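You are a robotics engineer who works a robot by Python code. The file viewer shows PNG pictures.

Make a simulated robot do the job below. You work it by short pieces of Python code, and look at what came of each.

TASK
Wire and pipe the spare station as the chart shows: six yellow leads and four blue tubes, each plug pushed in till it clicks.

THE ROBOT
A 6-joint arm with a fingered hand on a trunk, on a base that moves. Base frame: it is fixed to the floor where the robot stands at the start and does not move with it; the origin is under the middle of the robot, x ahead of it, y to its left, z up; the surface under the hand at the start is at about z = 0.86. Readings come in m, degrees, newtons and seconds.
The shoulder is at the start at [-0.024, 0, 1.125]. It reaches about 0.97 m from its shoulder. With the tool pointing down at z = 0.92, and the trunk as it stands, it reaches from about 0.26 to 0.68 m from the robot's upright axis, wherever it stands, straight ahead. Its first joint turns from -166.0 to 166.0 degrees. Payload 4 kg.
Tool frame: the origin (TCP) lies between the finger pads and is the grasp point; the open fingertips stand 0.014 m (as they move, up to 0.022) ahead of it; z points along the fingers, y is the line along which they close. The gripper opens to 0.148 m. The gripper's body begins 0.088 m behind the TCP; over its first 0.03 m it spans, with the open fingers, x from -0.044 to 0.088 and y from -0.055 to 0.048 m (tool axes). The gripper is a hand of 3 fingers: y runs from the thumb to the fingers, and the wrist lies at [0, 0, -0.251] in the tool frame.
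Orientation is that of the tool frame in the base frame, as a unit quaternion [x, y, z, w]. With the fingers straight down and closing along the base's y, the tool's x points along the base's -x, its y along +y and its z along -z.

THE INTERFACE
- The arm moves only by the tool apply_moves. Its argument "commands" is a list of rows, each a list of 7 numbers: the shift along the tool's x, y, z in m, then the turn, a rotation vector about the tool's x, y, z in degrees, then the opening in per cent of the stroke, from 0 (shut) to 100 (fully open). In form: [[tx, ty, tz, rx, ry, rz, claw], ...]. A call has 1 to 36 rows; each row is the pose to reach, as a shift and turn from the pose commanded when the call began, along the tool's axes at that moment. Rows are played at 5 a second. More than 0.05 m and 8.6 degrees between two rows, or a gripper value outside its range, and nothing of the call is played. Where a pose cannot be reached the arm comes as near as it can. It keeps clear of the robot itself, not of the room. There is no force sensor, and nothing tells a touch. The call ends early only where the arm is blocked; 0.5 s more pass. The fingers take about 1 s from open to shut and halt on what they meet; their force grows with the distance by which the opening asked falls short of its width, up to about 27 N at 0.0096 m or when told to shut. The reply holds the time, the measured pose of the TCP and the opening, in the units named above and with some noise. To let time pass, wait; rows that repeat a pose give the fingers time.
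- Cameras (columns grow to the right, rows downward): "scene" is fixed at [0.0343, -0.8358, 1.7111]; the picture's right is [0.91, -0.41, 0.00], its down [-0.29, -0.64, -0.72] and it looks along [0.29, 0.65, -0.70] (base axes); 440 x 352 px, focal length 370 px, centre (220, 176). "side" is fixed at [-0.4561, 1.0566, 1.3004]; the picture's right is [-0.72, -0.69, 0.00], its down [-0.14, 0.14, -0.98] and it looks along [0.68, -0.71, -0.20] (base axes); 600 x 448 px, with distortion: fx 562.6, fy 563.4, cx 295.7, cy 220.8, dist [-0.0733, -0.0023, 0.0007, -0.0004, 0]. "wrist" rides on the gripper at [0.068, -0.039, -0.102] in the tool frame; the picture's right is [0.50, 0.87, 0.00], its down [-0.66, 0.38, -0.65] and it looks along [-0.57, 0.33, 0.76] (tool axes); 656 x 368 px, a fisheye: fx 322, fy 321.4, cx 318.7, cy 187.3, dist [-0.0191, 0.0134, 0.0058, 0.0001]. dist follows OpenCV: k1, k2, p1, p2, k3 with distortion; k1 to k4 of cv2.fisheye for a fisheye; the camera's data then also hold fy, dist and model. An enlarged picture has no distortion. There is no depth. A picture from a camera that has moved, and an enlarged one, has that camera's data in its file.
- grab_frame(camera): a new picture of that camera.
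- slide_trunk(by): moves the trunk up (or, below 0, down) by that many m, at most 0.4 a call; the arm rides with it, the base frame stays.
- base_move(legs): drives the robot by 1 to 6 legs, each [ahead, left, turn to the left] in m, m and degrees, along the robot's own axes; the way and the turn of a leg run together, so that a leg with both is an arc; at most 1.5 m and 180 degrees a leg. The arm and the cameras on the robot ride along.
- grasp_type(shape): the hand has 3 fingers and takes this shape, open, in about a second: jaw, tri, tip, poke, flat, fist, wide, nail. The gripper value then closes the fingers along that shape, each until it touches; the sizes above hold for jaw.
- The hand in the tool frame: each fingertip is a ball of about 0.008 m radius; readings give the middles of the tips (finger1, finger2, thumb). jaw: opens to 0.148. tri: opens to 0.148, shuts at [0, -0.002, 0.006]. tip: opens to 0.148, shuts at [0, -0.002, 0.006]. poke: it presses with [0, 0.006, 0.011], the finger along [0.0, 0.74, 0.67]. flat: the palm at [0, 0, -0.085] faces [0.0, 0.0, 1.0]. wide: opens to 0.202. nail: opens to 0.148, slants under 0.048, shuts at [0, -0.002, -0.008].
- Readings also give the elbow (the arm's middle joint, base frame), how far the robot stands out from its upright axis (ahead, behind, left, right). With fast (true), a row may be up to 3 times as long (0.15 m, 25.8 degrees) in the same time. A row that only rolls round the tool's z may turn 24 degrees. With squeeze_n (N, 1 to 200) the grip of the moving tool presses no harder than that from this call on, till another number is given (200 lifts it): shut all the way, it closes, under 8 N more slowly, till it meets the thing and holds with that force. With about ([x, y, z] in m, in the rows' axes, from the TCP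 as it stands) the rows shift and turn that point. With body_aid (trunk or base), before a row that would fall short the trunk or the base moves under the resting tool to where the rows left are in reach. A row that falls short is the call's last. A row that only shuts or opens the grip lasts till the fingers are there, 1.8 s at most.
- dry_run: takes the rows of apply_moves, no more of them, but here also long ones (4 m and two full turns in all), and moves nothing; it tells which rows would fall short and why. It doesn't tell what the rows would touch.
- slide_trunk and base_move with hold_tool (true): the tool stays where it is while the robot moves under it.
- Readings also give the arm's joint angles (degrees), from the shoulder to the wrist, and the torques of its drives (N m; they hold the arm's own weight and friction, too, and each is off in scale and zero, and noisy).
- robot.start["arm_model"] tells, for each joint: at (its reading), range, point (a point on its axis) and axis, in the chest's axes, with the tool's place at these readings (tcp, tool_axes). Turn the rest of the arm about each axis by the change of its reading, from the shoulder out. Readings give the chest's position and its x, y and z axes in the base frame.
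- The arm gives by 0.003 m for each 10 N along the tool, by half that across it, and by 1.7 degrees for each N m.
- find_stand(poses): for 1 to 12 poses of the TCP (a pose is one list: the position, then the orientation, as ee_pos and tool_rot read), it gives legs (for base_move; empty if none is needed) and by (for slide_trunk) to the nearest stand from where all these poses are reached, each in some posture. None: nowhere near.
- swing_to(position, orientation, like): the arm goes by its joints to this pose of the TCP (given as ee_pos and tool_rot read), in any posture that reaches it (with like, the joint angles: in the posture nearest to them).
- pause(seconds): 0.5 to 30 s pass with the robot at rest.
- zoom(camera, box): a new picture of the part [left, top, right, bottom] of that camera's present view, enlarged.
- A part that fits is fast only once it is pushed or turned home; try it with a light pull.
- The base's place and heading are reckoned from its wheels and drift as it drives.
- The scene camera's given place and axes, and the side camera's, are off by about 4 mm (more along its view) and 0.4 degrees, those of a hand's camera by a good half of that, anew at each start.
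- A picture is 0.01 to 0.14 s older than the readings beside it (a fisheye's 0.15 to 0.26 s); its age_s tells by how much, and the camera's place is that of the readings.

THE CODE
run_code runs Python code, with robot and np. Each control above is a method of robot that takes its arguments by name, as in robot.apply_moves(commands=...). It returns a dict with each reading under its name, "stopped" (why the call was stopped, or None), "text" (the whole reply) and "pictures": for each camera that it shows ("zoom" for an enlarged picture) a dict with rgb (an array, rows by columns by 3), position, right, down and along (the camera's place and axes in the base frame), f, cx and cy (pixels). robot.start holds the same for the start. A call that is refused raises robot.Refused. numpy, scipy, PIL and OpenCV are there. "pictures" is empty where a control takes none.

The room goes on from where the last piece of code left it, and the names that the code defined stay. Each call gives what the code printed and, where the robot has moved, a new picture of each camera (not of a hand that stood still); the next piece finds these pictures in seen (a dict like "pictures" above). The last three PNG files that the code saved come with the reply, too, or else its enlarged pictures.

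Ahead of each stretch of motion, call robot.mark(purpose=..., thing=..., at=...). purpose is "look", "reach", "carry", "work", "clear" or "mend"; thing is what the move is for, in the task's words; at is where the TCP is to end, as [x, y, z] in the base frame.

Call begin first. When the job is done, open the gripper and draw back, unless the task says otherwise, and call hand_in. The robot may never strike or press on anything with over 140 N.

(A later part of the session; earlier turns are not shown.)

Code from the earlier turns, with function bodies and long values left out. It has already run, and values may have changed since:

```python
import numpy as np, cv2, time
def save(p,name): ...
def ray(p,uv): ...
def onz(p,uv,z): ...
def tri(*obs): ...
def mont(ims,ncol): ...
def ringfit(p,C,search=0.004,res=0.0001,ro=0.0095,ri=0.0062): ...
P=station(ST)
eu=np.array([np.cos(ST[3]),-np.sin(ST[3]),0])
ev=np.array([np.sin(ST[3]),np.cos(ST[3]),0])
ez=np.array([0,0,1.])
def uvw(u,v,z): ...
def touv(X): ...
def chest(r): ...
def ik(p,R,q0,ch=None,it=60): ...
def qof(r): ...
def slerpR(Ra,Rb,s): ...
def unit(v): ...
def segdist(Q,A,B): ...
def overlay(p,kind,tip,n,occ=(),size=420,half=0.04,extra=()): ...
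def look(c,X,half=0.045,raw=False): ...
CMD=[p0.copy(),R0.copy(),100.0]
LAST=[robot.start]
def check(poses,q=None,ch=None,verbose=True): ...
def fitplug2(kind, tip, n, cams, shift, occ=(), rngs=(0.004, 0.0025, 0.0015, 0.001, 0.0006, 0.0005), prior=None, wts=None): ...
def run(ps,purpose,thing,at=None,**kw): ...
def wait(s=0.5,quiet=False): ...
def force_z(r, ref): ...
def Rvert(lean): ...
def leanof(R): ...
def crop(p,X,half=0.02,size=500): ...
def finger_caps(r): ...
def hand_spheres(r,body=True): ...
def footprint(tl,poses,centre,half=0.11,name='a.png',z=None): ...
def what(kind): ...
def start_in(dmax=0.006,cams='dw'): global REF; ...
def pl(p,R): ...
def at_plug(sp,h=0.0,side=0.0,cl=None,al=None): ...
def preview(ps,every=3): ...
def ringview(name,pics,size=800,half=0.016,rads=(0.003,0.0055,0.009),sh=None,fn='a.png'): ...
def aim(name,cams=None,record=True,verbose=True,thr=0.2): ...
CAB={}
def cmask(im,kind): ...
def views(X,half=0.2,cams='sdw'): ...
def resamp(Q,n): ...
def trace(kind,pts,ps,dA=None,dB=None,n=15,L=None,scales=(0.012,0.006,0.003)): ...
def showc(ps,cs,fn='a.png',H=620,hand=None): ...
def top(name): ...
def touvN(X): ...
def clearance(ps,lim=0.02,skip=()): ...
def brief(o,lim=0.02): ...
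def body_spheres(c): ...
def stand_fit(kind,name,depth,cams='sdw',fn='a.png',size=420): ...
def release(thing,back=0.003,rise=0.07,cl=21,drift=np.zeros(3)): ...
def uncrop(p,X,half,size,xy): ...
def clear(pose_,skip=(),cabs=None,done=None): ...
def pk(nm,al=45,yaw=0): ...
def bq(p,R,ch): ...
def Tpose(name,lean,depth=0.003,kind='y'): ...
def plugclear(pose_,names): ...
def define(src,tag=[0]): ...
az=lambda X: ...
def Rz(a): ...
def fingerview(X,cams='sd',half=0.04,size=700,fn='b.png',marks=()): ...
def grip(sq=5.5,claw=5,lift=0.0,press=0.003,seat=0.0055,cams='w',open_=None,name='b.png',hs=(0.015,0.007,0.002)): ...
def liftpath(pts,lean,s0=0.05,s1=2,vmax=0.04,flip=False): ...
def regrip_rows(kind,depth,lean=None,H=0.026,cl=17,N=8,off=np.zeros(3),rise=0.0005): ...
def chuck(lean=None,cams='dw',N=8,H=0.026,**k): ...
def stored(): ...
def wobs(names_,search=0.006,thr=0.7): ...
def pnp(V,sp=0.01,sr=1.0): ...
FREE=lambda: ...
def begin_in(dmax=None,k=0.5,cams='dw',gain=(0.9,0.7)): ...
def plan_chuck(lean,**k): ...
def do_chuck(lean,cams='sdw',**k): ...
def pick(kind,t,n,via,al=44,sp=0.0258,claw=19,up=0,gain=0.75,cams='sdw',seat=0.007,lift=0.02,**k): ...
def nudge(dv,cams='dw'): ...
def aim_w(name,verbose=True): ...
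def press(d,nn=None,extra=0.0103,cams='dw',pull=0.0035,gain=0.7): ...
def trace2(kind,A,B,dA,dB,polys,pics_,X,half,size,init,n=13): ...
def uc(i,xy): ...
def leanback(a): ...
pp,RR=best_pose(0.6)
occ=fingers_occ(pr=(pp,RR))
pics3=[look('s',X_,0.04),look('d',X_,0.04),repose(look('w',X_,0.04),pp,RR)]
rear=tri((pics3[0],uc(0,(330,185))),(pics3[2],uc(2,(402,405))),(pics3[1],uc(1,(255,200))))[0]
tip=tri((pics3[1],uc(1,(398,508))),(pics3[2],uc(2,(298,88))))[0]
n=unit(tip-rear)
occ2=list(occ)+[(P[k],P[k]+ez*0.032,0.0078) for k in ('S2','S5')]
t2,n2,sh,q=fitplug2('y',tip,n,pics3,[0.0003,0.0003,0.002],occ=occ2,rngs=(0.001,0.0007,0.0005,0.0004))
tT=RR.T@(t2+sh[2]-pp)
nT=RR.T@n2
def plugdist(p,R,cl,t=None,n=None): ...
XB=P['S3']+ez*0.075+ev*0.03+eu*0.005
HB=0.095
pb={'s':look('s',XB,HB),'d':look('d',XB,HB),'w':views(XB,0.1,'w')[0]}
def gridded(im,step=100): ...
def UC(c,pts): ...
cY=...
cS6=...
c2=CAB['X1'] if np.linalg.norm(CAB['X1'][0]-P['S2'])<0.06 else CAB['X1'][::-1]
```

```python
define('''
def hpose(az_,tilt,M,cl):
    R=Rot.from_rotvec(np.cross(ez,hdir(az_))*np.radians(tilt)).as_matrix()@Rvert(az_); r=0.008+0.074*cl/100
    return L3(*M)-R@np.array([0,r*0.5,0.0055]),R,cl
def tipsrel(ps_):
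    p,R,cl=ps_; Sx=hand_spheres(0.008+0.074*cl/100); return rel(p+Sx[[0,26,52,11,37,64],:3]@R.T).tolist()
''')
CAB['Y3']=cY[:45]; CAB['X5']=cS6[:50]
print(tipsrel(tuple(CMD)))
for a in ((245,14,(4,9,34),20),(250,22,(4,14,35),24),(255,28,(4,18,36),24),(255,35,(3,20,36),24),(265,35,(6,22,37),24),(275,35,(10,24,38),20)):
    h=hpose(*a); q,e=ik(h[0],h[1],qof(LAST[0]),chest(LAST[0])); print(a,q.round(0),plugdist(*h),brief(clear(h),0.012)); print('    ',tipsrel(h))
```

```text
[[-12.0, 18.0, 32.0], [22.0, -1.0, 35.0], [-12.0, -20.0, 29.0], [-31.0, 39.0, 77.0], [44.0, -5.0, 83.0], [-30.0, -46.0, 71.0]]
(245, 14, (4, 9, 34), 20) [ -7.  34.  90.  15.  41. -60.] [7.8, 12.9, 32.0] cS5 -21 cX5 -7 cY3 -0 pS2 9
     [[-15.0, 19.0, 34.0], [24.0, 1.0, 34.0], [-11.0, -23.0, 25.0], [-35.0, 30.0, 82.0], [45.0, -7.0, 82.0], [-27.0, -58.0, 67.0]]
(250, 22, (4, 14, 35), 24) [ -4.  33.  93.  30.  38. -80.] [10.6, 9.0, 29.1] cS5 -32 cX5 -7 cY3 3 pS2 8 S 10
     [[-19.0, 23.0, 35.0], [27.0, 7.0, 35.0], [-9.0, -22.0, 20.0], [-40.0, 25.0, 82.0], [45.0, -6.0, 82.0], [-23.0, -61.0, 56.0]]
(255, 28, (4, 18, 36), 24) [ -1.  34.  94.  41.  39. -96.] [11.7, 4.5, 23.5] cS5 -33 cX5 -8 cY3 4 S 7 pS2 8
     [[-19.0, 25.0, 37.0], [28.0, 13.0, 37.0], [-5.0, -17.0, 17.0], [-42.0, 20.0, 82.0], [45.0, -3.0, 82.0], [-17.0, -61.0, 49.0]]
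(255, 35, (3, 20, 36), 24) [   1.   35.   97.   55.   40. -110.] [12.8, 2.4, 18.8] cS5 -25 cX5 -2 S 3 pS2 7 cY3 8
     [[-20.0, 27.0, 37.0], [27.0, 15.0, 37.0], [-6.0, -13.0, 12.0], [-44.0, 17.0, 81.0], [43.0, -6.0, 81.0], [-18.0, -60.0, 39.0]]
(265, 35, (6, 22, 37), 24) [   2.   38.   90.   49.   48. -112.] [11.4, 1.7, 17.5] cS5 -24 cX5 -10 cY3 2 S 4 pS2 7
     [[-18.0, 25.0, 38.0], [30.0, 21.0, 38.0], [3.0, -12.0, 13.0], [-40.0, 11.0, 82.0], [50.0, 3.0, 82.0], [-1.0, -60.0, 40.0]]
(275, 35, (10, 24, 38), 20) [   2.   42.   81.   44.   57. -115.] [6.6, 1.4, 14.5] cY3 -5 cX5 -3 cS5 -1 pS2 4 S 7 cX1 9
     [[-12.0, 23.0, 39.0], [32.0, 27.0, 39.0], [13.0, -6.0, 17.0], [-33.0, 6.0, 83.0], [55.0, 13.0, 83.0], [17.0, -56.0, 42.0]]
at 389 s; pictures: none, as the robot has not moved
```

```python
ps=[hpose(243,12,(4,9,34),22),hpose(247,17,(4,12,35),22),hpose(251,22,(4,15,35),22),hpose(253,26,(4,17,36),22),hpose(254,27,(4,17.5,36),22)]
r=run(ps,'mend','yellow lead plug at S3')
wait(0.5,True)
define('''
def three(X,half=0.045,fn='a.png'):
    global pics3,pp,RR,occ,X_,H3
    pp,RR=best_pose(0.6); occ=fingers_occ(pr=(pp,RR)); X_=X; H3=half
    pics3=[look('s',X,half),look('d',X,half),repose(look('w',X,half),pp,RR)]
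    save(mont([gridded(crop(p,X,half,640)) for p in pics3],3),fn)
def uc(i,xy): return uncrop(pics3[i],X_,H3,640,xy)
''')
three(L3(5,22,24))
showc(views(uvw(0.06,0.06,0.99),0.16,'sdw'),[],'b.png',H=700)
```

```text
rows 5 margin 53 maxstep 14 err 0.0000 q end [ -2.  34.  94.  40.  39. -93.] min|q6| 38
t 390.1 stop None uvz [0.0645 0.0952 0.9406] err(world mm) [2.2 0.1 0.7] rot [-0.31  0.08 -0.12] gap 0.0333
  tips [[21.1, 12.0, 5.4], [-21.4, 11.8, 5.8], [0.5, -23.3, 6.0]] q [-2.0, 33.7, 0.0, 93.8, 39.1, 38.7, -92.5] tq [-0.84, -20.81, -0.04, -5.87, 0.29, 0.18, 0.1]
at 391 s; pictures: scene, wrist, side, a.png, b.png
```

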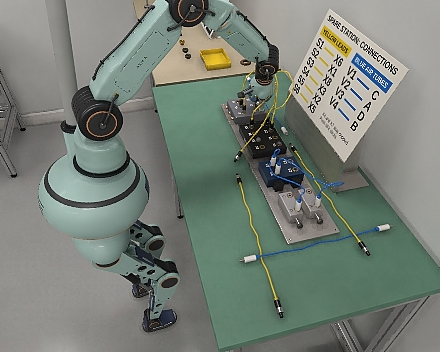

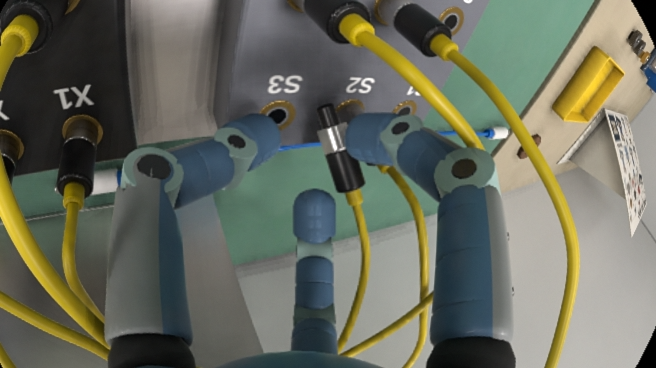

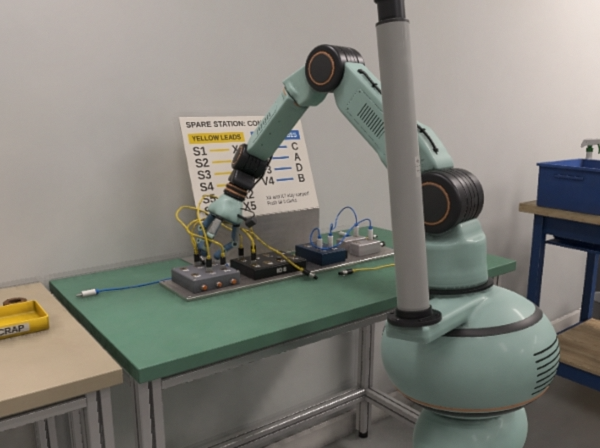

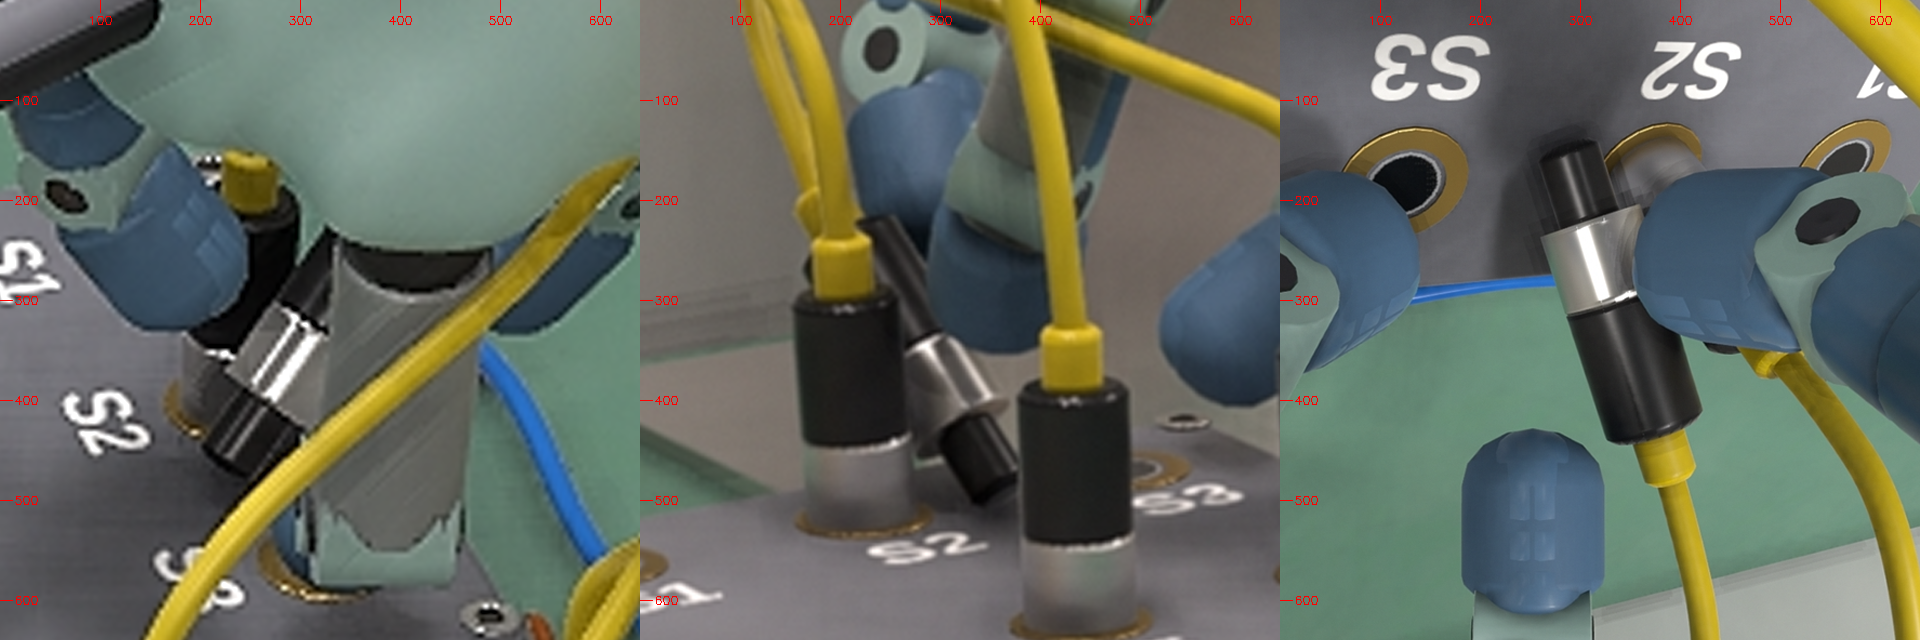

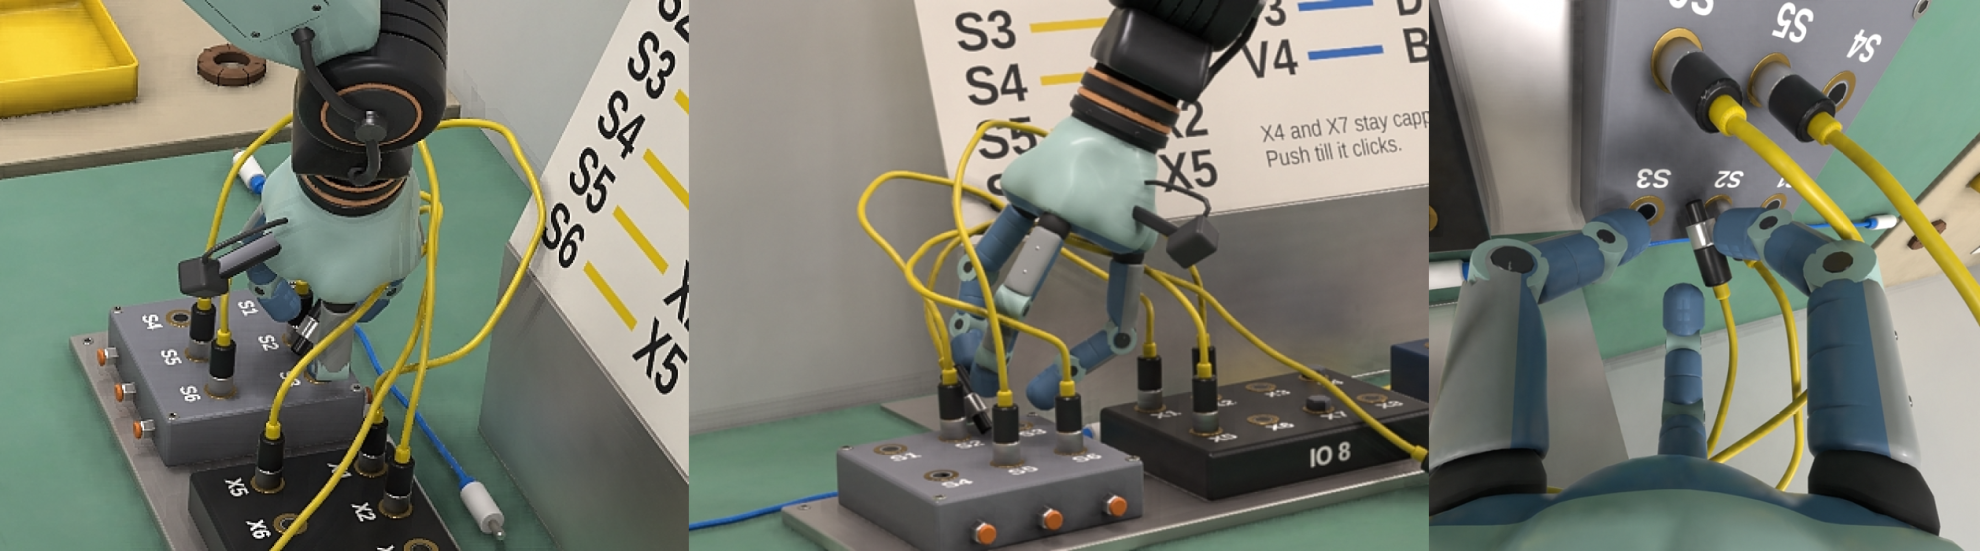

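```python
define('''
def refit3(t,n,rngs=(0.002,0.0012,0.0008,0.0005,0.0004),plugs=('S2','S5'),ref='S3'):
    global t2,n2,sh
    occ2=list(occ)+[(P[k],P[k]+ez*0.032,0.0078) for k in plugs]
    t2,n2,sh,q=fitplug2('y',t,n,pics3,[0.0003,0.0003,0.002],occ=occ2,rngs=rngs)
    print('tip-socket',((touv(t2)-touv(P[ref]))*1000).round(1),'tilt',np.degrees(np.arccos(-n2[2])).round(1),'top az',np.degrees(np.arctan2(-n2@ev,-n2@eu)).round(1),q,(sh*1000).round(1).tolist())
    save(mont([overlay(p,'y',t2+s,n2,occ2,size=620,half=0.036) for p,s in zip(pics3,sh)],3),'a.png')
def band(Q,pose_,it=400,zk=0.0):
    p,R,c=pose_; Sx=hand_spheres(0.008+0.074*c/100); Xs=p+Sx[:,:3]@R.T; rad=Sx[:,3]+0.002; Q=Q.copy()
    for k in range(it):
        dQ=0.5*((Q[:-2]+Q[2:])/2-Q[1:-1]); dQ[:,2]*=zk; Q[1:-1]+=dQ
        for _ in range(2):
            D=Q[1:-1,None]-Xs[None]; d=np.linalg.norm(D,axis=2); pen=rad[None]-d; j=pen.argmax(1); i=np.arange(len(j)); m=np.maximum(pen[i,j],0); Q[1:-1]+=D[i,j]/d[i,j][:,None]*m[:,None]
        if k%10==0: Q=resamp(Q,len(Q))
    return Q,np.linalg.norm(np.diff(Q,axis=0),axis=1).sum()+0.024
''')
tip=tri((pics3[1],uc(1,(355,485))),(pics3[2],uc(2,(288,155))),(pics3[0],uc(0,(228,462))))[0]; rear=tri((pics3[1],uc(1,(205,238))),(pics3[2],uc(2,(375,425))))[0]
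print(rel(tip),rel(rear)); refit3(tip,unit(tip-rear))
print(plugdist(*CMD))
Q0=resamp(np.array([P['S6']+ez*0.052,L3(-50,35,72),L3(-20,55,80),L3(30,45,95),L3(62,5,105),L3(58,-30,105),L3(-5,-78,75),P['X5']+ez*0.052]),90)
Qc,Lc=band(Q0,tuple(CMD),zk=0.05); print('now',Lc.round(3),rel(Qc[::8]).tolist())
for a in ((265,25,(10,24,31),22),(270,25,(11,25,31),20),(270,18,(11,25,31),20),(280,25,(11,26,31),20),(280,15,(11,26,31),20),(290,15,(11,26,31),20)):
    h=hpose(*a); Q=Qc.copy()
    for f_ in np.linspace(0.1,1,10): Q,L_=band(Q,(CMD[0]+(h[0]-CMD[0])*f_,slerpR(CMD[1],h[1],f_),h[2]),it=40,zk=0.02)
    print(a,'band %.3f'%L_,plugdist(*h),brief(clear(h),0.008)); print('    ',tipsrel(h))
```

```text
[[-6. 23.  3.]] [[19. 32. 34.]]
tip-socket [-6.5 22.6  2.6] tilt 41.5 top az 18.6 [(78, 78, 0.02), (119, 142, 0.1), (167, 173, 0.06)] [[-0.0, -0.0, -0.0], [0.0, -0.0, 0.0], [0.1, 0.9, -0.9]]
[13.7, 3.9, 25.1]
now 0.339 [[-62.0, 0.0, 52.0], [-50.0, 22.0, 65.0], [-30.0, 35.0, 76.0], [-4.0, 34.0, 85.0], [20.0, 24.0, 96.0], [37.0, 4.0, 104.0], [45.0, -21.0, 109.0], [30.0, -42.0, 97.0], [12.0, -60.0, 86.0], [-10.0, -73.0, 73.0], [-34.0, -82.0, 61.0], [-59.0, -89.0, 49.0]]
(265, 25, (10, 24, 31), 22) band 0.356 [6.6, -0.4, 19.9] cX5 -11 cS5 -10 cY3 -9 pS2 1 S 5
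     [[-13.0, 27.0, 32.0], [33.0, 23.0, 32.0], [7.0, -11.0, 15.0], [-35.0, 21.0, 78.0], [54.0, 13.0, 78.0], [3.0, -55.0, 49.0]]
(270, 25, (11, 25, 31), 20) band 0.363 [5.0, -1.9, 18.0] cY3 -11 cX5 -11 cS5 -2 pS2 1 S 6
     [[-11.0, 26.0, 32.0], [33.0, 26.0, 32.0], [11.0, -8.0, 15.0], [-33.0, 19.0, 78.0], [55.0, 19.0, 78.0], [11.0, -53.0, 49.0]]
(270, 18, (11, 25, 31), 20) band 0.373 [4.9, -1.9, 20.0] cY3 -10 cX5 -8 pS2 1 cS5 3
     [[-11.0, 26.0, 31.0], [33.0, 26.0, 31.0], [11.0, -10.0, 20.0], [-33.0, 24.0, 79.0], [55.0, 24.0, 79.0], [11.0, -51.0, 58.0]]
(280, 25, (11, 26, 31), 20) band 0.376 [5.2, -3.2, 18.3] cX5 -10 cY3 -9 pS2 3 S 6
     [[-11.0, 23.0, 32.0], [32.0, 31.0, 32.0], [17.0, -7.0, 15.0], [-31.0, 12.0, 78.0], [56.0, 27.0, 78.0], [25.0, -51.0, 49.0]]
(280, 15, (11, 26, 31), 20) band 0.385 [5.0, -3.2, 20.6] cY3 -9 cX5 -5 pS2 3
     [[-11.0, 23.0, 31.0], [32.0, 31.0, 31.0], [17.0, -9.0, 22.0], [-33.0, 20.0, 79.0], [54.0, 35.0, 79.0], [24.0, -47.0, 62.0]]
(290, 15, (11, 26, 31), 20) band 0.395 [5.3, -3.9, 20.8] cX5 -9 cY3 -6 pS2 6 cX1 6
     [[-10.0, 20.0, 31.0], [31.0, 35.0, 31.0], [23.0, -7.0, 22.0], [-31.0, 13.0, 79.0], [52.0, 43.0, 79.0], [36.0, -44.0, 62.0]]
at 391 s; pictures: a.png
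```

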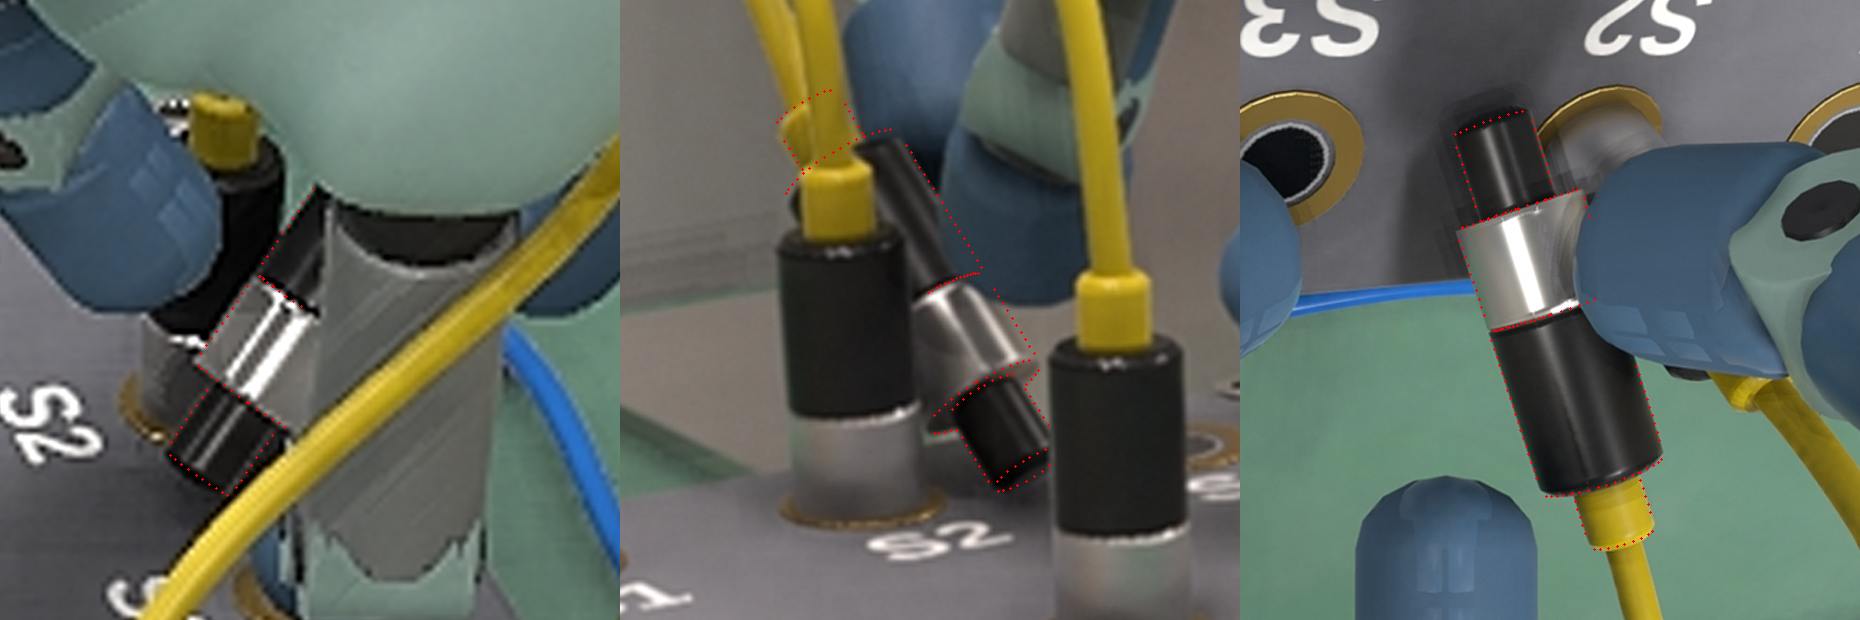

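```python
three(L3(20,25,45),0.06,'b.png')
seqA=[(259,24,(7,17,32),27),(265,20,(10,19,27),27),(270,17,(10.5,23.5,24),27),(272,16,(10,27,23),27)]
seqB=[(271,17,(5,26,24),27),(269,19,(-1,25,26),27),(267,21,(-7,24,29),27),(265,23,(-11,24,31),27)]
Q=Qc.copy(); prev=tuple(CMD)
for a in seqA+seqB:
    h=hpose(*a)
    for f_ in np.linspace(0.25,1,4): Q,L_=band(Q,(prev[0]+(h[0]-prev[0])*f_,slerpR(prev[1],h[1],f_),h[2]),it=40,zk=0.02)
    prev=h; print(a,'band %.3f'%L_,plugdist(*h),brief(clear(h),0.008)); print('    ',tipsrel(h))
check([hpose(*a) for a in seqA+seqB])
```

```text
(259, 24, (7, 17, 32), 27) band 0.344 [11.7, 6.1, 31.1] cS5 -23 cX5 -11 cY3 -2 S 5
     [[-19.0, 23.0, 33.0], [33.0, 13.0, 33.0], [-1.0, -23.0, 14.0], [-39.0, 19.0, 79.0], [50.0, 1.0, 79.0], [-9.0, -63.0, 50.0]]
(265, 20, (10, 19, 27), 27) band 0.354 [6.6, 5.7, 31.1] cX5 -11 cY3 -9 cS5 -8 S 3 pS2 7
     [[-16.0, 22.0, 27.0], [36.0, 18.0, 27.0], [6.0, -23.0, 12.0], [-36.0, 19.0, 74.0], [55.0, 11.0, 74.0], [3.0, -61.0, 50.0]]
(270, 17, (10.5, 23.5, 24), 27) band 0.366 [4.2, 4.0, 28.2] cY3 -11 cX5 -9 S 2 cS5 3 pS2 5
     [[-16.0, 25.0, 24.0], [37.0, 25.0, 24.0], [11.0, -19.0, 11.0], [-35.0, 22.0, 71.0], [56.0, 22.0, 71.0], [10.0, -56.0, 52.0]]
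(272, 16, (10, 27, 23), 27) band 0.371 [4.2, 3.0, 25.2] cY3 -14 cX5 -8 S 1 pS2 4 cS5 6
     [[-16.0, 27.0, 23.0], [36.0, 29.0, 23.0], [11.0, -16.0, 11.0], [-36.0, 25.0, 70.0], [56.0, 28.0, 70.0], [13.0, -52.0, 52.0]]
(271, 17, (5, 26, 24), 27) band 0.360 [8.9, -1.5, 24.9] cY3 -13 cX5 -9 cS5 -1 S 2
     [[-21.0, 27.0, 24.0], [31.0, 28.0, 24.0], [6.0, -17.0, 11.0], [-41.0, 24.0, 71.0], [51.0, 25.0, 71.0], [6.0, -53.0, 52.0]]
(269, 19, (-1, 25, 26), 27) band 0.352 [15.1, -6.5, 25.3] cS5 -10 cX5 -6 cY3 -4 S 2
     [[-27.0, 27.0, 26.0], [25.0, 26.0, 26.0], [-2.0, -17.0, 12.0], [-47.0, 23.0, 73.0], [45.0, 21.0, 73.0], [-2.0, -55.0, 51.0]]
(267, 21, (-7, 24, 29), 27) band 0.344 [21.7, -9.8, 26.8] cS5 -21 cX5 -8 cY3 0 S 4
     [[-33.0, 27.0, 29.0], [19.0, 24.0, 29.0], [-9.0, -17.0, 13.0], [-53.0, 22.0, 76.0], [38.0, 17.0, 76.0], [-11.0, -57.0, 51.0]]
(265, 23, (-11, 24, 31), 27) band 0.339 [26.2, -9.4, 27.8] cS5 -28 cX5 -8 cY3 -2 S 4 pS2 6 pS5 6
     [[-37.0, 27.0, 31.0], [15.0, 23.0, 31.0], [-15.0, -17.0, 14.0], [-57.0, 22.0, 78.0], [34.0, 14.0, 78.0], [-18.0, -57.0, 50.0]]
rows 8 margin 57 maxstep 7 err 0.0000 q end [ -3.  35.  90.  32.  44. -95.] min|q6| 43
at 391 s; pictures: b.png
```

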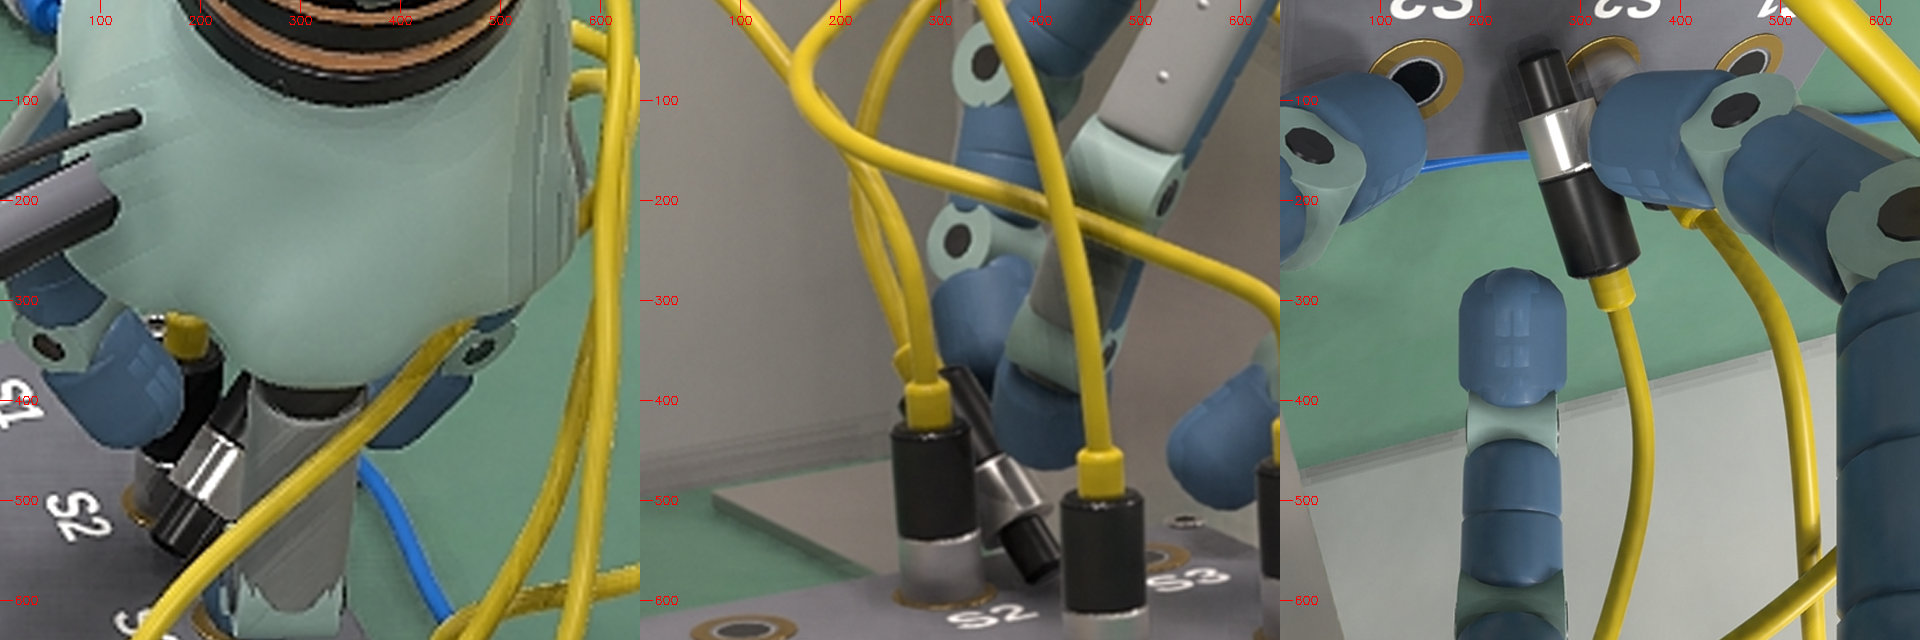

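```python
seq=[(258,25,(8,17,33),25),(264,23,(11.5,18,29),25),(269,22,(12.5,22,27),25),(272,21,(12,26,26.5),25),(272,21,(9,27,26.5),25),(271,21,(5,26.5,26.5),25),(270,21,(1,25.5,27),25)]
ps=[hpose(*a) for a in seq]; clearance(ps); print([plugdist(*h) for h in ps])
r=run(ps,'mend','yellow lead plug at S3'); wait(0.5,True)
three(L3(5,25,24),0.045,'b.png'); print(tipsrel((pp,RR,25)))
```

```text
clear mm(row): cS5 -29(0) cY3 -12(3) cX5 -11(3) S 2(2) pS2 2(3) cX1 11(3) pS5 15(6) pX1 16(1)
[[10.6, 6.1, 28.7], [6.0, 6.3, 29.3], [3.8, 4.4, 26.7], [3.8, 2.5, 23.5], [6.1, -0.5, 21.7], [9.3, -3.9, 21.4], [12.8, -7.0, 22.1]]
rows 7 margin 57 maxstep 5 err 0.0000 q end [ -4.  38.  84.  27.  48. -95.] min|q6| 42
t 392.4 stop None uvz [0.0639 0.1016 0.9303] err(world mm) [ 1.   0.3 -1.6] rot [ 0.03 -0.2   0.18] gap 0.0357
  tips [[22.7, 13.1, 6.6], [-22.8, 13.2, 6.1], [0.6, -25.8, 5.5]] q [-3.9, 38.0, 0.0, 84.8, 27.2, 47.9, -95.4] tq [-0.57, -21.32, 0.23, -5.66, 0.19, 0.34, -0.04]
[[-24.0, 27.0, 27.0], [26.0, 27.0, 27.0], [1.0, -14.0, 11.0], [-44.0, 21.0, 73.0], [47.0, 21.0, 74.0], [1.0, -54.0, 49.0]]
at 393 s; pictures: scene, wrist, side, b.png
```

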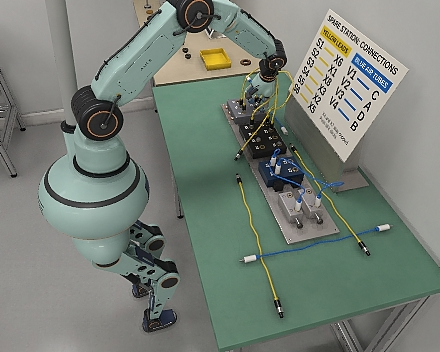

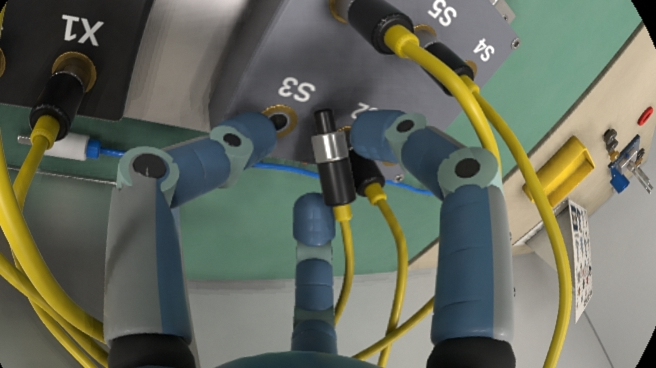

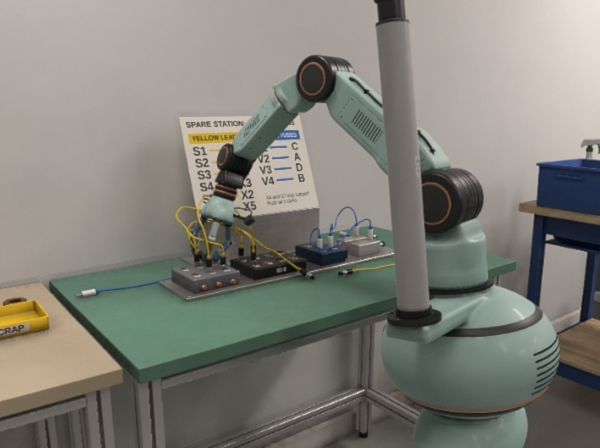

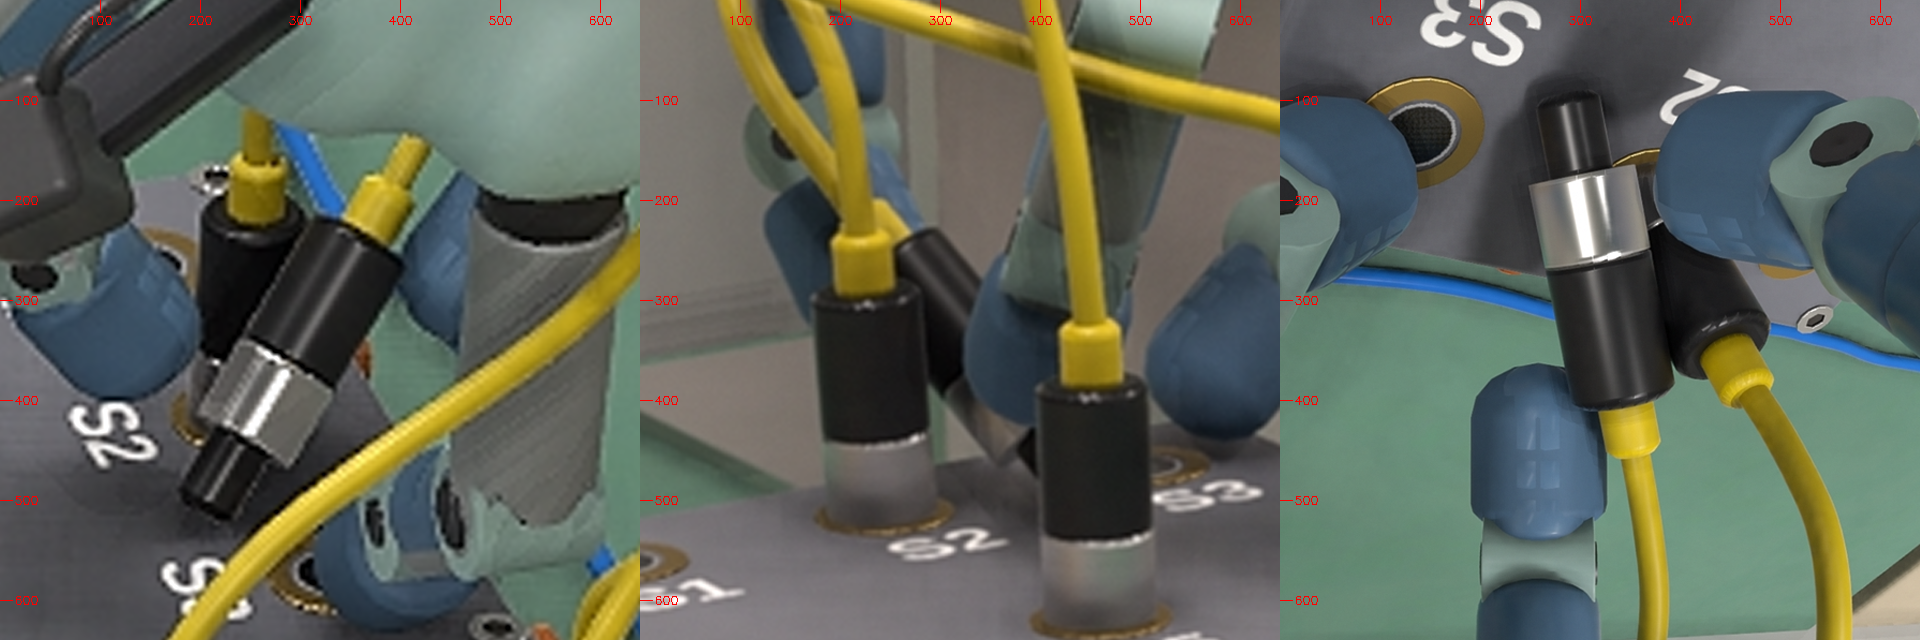

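```python
tip=tri((pics3[2],uc(2,(288,105))),(pics3[0],uc(0,(208,503))))[0]; rear=tri((pics3[1],uc(1,(262,250))),(pics3[2],uc(2,(345,395))),(pics3[0],uc(0,(360,240))))[0]
print(rel(tip),rel(rear)); refit3(tip,unit(tip-rear))
print(plugdist(pp,RR,23),'rear',rel(t2-n2*0.042),'s36',rel(t2-n2*0.036),'s22',rel(t2-n2*0.022))
print('to S2',(segdist(np.array([t2-n2*s for s in np.linspace(0.01,0.042,9)]),P['S2'],P['S2']+ez*0.032)*1000-15).round(1))
print('tool',RR.T@(t2+sh[2]-pp)*1000,RR.T@n2)
showc(views(uvw(0.06,0.06,0.99),0.16,'sdw'),[],'b.png',H=700)
```

```text
[[-13.  16.   3.]] [[11. 30. 33.]]
tip-socket [-13.6  16.2   2.8] tilt 45.6 top az 29.6 [(194, 194, 0.01), (74, 79, 0.07), (187, 187, 0.09)] [[0.0, 0.0, 0.0], [-0.0, -0.0, 0.0], [-0.1, 0.3, -1.4]]
[6.0, -1.9, 16.8] rear [[13. 31. 32.]] s36 [[ 9. 29. 28.]] s22 [[ 0. 24. 18.]]
to S2 [ 6.6  4.5  2.6  1.  -0.2 -0.9 -1.  -0.6  0.4]
tool [15.16044923 -4.18960316 25.52523025] [ 0.62287267 -0.57945871  0.52560179]
at 393 s; pictures: a.png, b.png
```

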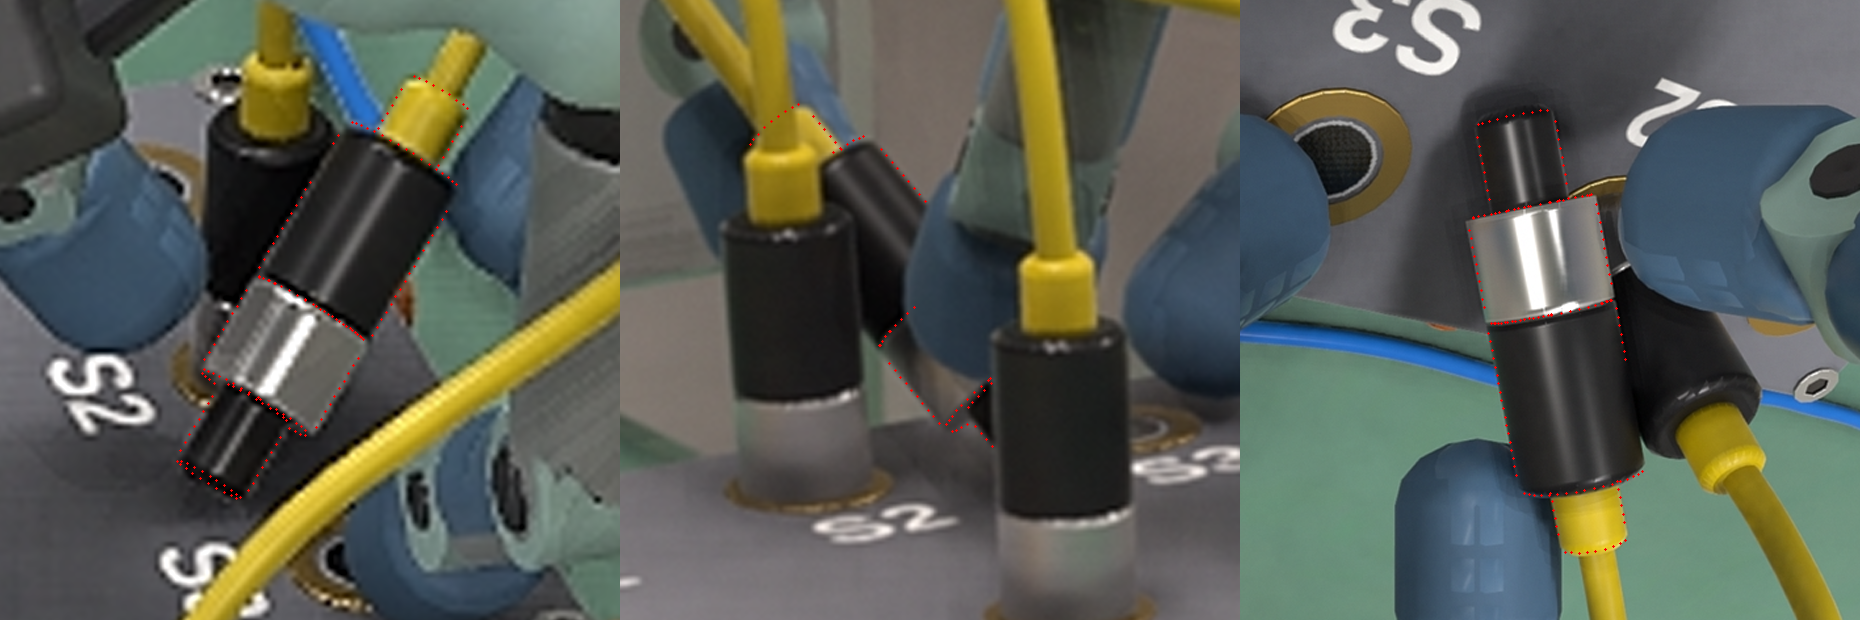

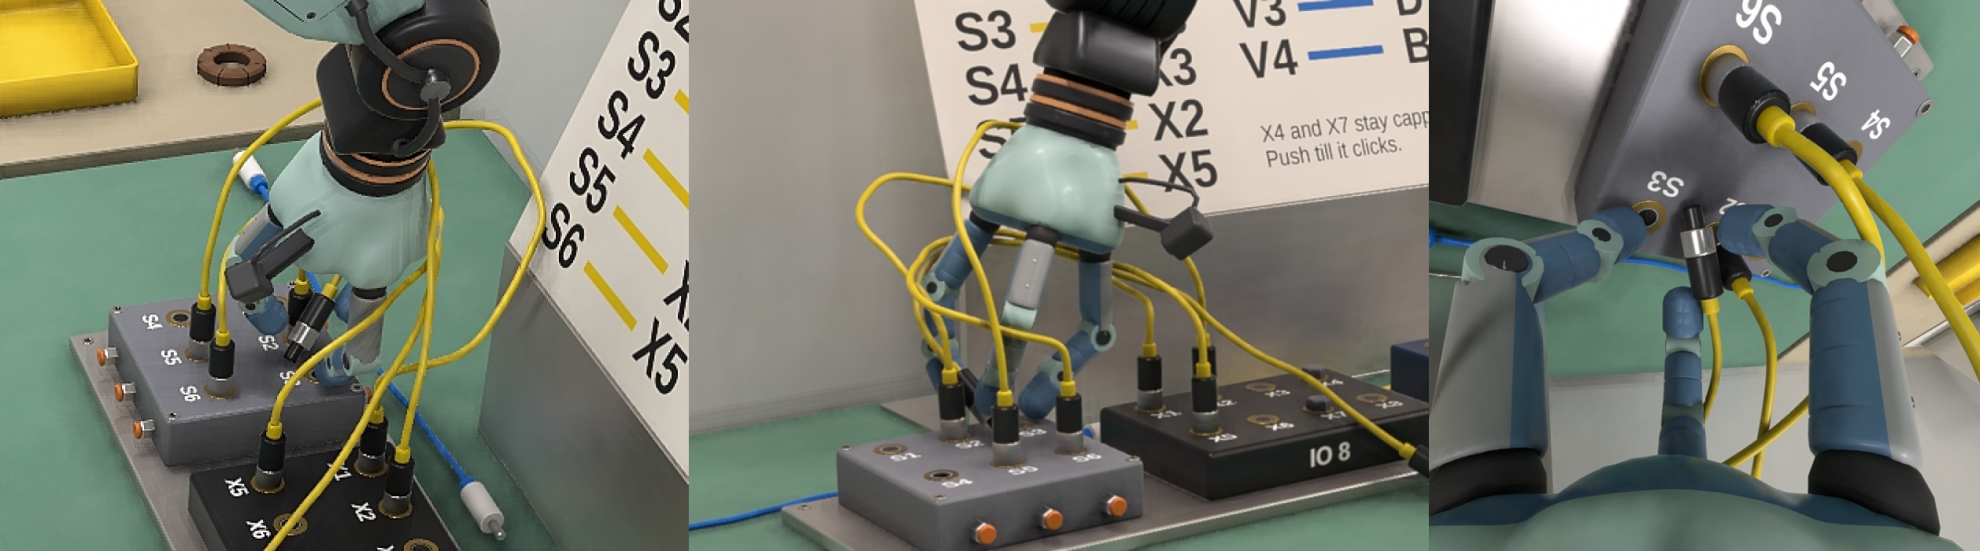

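```python
define('''
def hpose2(az_,tilt,F2,cl):
    R=Rot.from_rotvec(np.cross(ez,hdir(az_))*np.radians(tilt)).as_matrix()@Rvert(az_); r=0.008+0.074*cl/100
    return L3(*F2)-R@np.array([-r*0.866,r*0.5,0.0055]),R,cl
''')
seq=[(267,19,(20.5,24.5,27.5),25),(262,17,(16.5,23.3,27.5),25),(257,15,(12.5,22,27.5),25),(252,13,(9,20.8,27.5),25),(250,12,(7,20,27.5),25)]
ps=[hpose2(*a) for a in seq]; clearance(ps); print(tipsrel(ps[-1]))
r=run(ps,'mend','yellow lead plug at S3'); wait(0.5,True)
three(L3(-10,20,24),0.045,'b.png')
```

```text
clear mm(row): cS5 -28(4) cX5 -10(1) cY3 -3(0) pS5 2(4) S 3(0) pS2 5(4) cX1 13(4) pS6 18(4)
[[-38.0, 38.0, 28.0], [9.0, 20.0, 28.0], [-29.0, -11.0, 19.0], [-56.0, 46.0, 75.0], [29.0, 15.0, 75.0], [-40.0, -43.0, 62.0]]
rows 5 margin 56 maxstep 9 err 0.0000 q end [ -9.  34.  91.  12.  41. -61.] min|q6| 41
t 394.5 stop None uvz [0.0441 0.1049 0.9344] err(world mm) [ 1.5  0.  -0.2] rot [0.09 0.01 0.1 ] gap 0.0358
  tips [[21.5, 12.7, 6.0], [-22.8, 13.2, 6.1], [0.6, -25.8, 5.5]] q [-9.3, 33.8, 0.0, 90.6, 12.5, 41.3, -60.7] tq [-2.69, -19.68, 0.09, -6.4, 0.35, 0.08, 0.14]
at 395 s; pictures: scene, wrist, side, b.png
```

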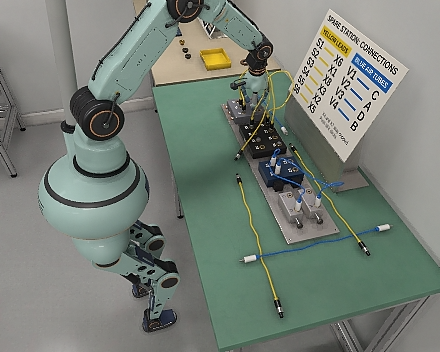

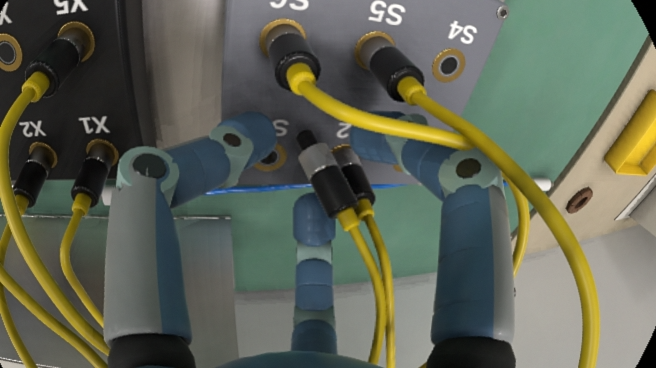

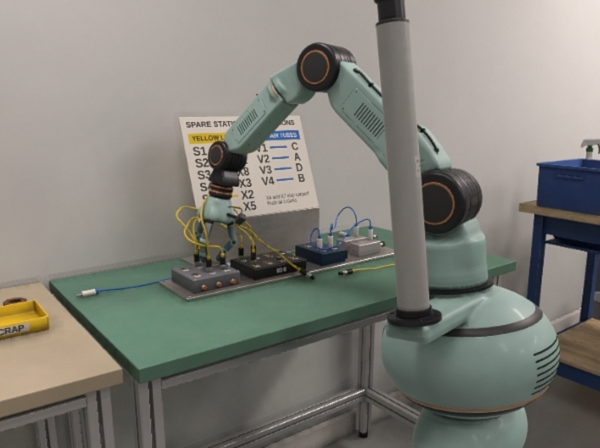

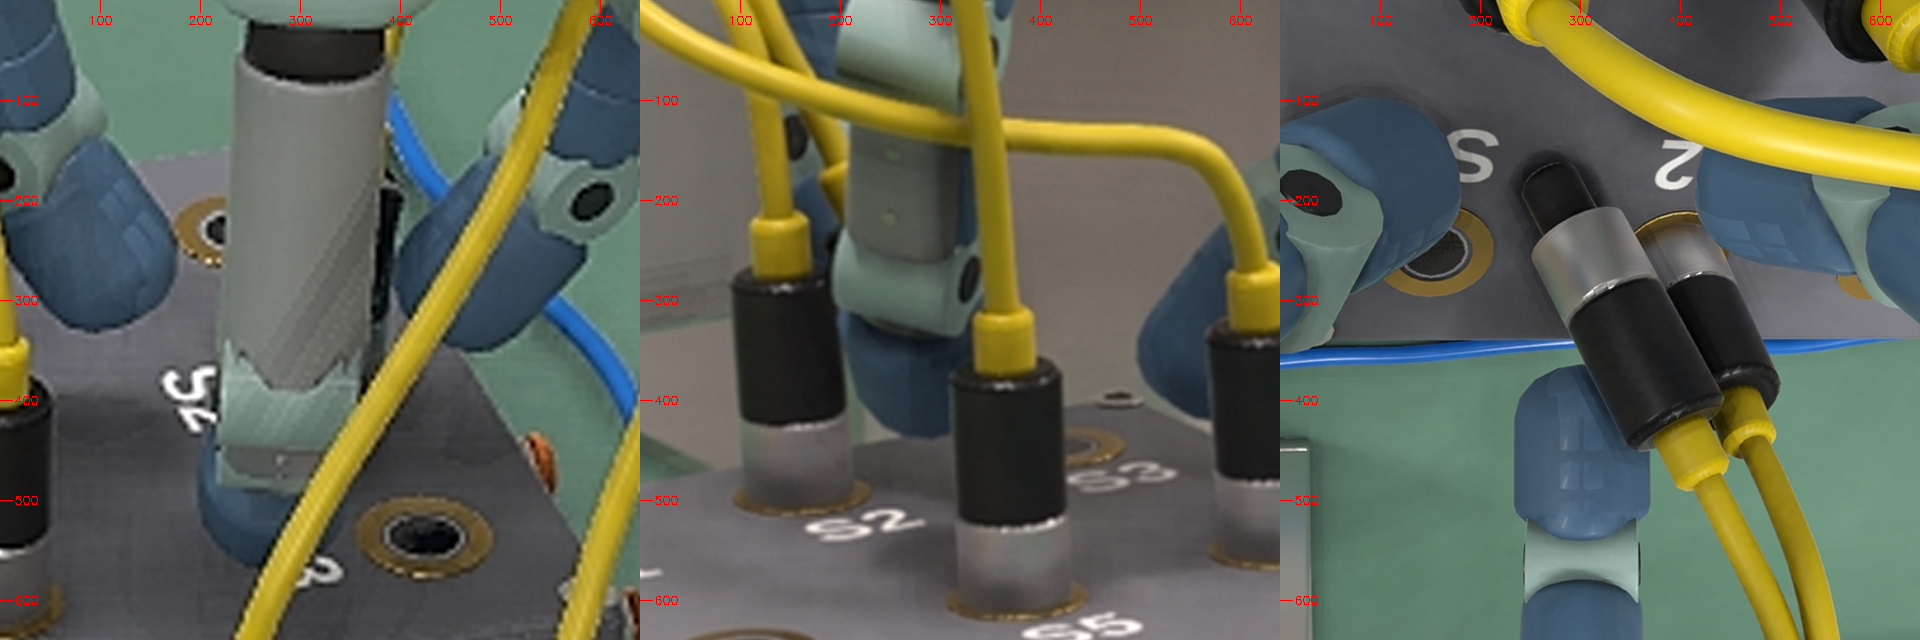

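```python
pw=pics3[2]
C_,scv=ringfit(pw,P['S3'],search=0.003); print('ring',rel(C_),scv)
tip=onz(pw,uc(2,(275,180)),P['S3'][2]+0.0015); o=pw['position']; d_=ray(pw,uc(2,(393,405))); d_=d_[1] if isinstance(d_,tuple) else d_
ss=np.linspace(0.08,0.15,300); dd=np.linalg.norm(o+d_*ss[:,None]-tip,axis=1); k=np.where(np.diff(np.sign(dd-0.042)))[0]; print([rel(o+d_*ss[i]) for i in k],rel(tip))
rear=o+d_*ss[k[0]]; n=unit(tip-rear)
pr=lambda t,n: np.array([((t[2]-0.0045*np.sqrt(max(1-n[2]**2,0))*0.85)-P['S3'][2])/0.0005*0.5])
t2,n2,sh,q=fitplug2('y',tip,n,[pw],[0],occ=occ,rngs=(0.001,0.0007,0.0005,0.0004),prior=pr)
print('tip',rel(t2),'tilt',np.degrees(np.arccos(-n2[2])).round(1),'top az',np.degrees(np.arctan2(-n2@ev,-n2@eu)).round(1),q)
save(mont([overlay(p,'y',t2,n2,occ if i==2 else (),size=620,half=0.036) for i,p in enumerate(pics3)],3),'a.png')
print(plugdist(pp,RR,23),'rear',rel(t2-n2*0.042),'s36',rel(t2-n2*0.036),'s22',rel(t2-n2*0.022))
print('to S2',(segdist(np.array([t2-n2*s for s in np.linspace(0.01,0.042,9)]),P['S2'],P['S2']+ez*0.032)*1000-15).round(1))
print('tool',RR.T@(t2-pp)*1000,RR.T@n2)
```

```text
ring [[-1. -1.  0.]] 0.48993274569511414
[array([[-12.,  26.,  42.]])] [[-17.  16.   1.]]
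tip [[-16.  16.   1.]] tilt 15.5 top az 65.4 [(123, 190, 0.12)]
[10.6, 4.1, 14.7] rear [[-11.  26.  41.]] s36 [[-12.  24.  36.]] s22 [[-13.  21.  22.]]
to S2 [11.3 10.2  9.1  8.1  7.   6.   5.   4.7  5.2]
tool [-2.71720184 -4.1454446  28.8820451 ] [ 0.02118484 -0.4609132   0.88719233]
at 395 s; pictures: a.png
```

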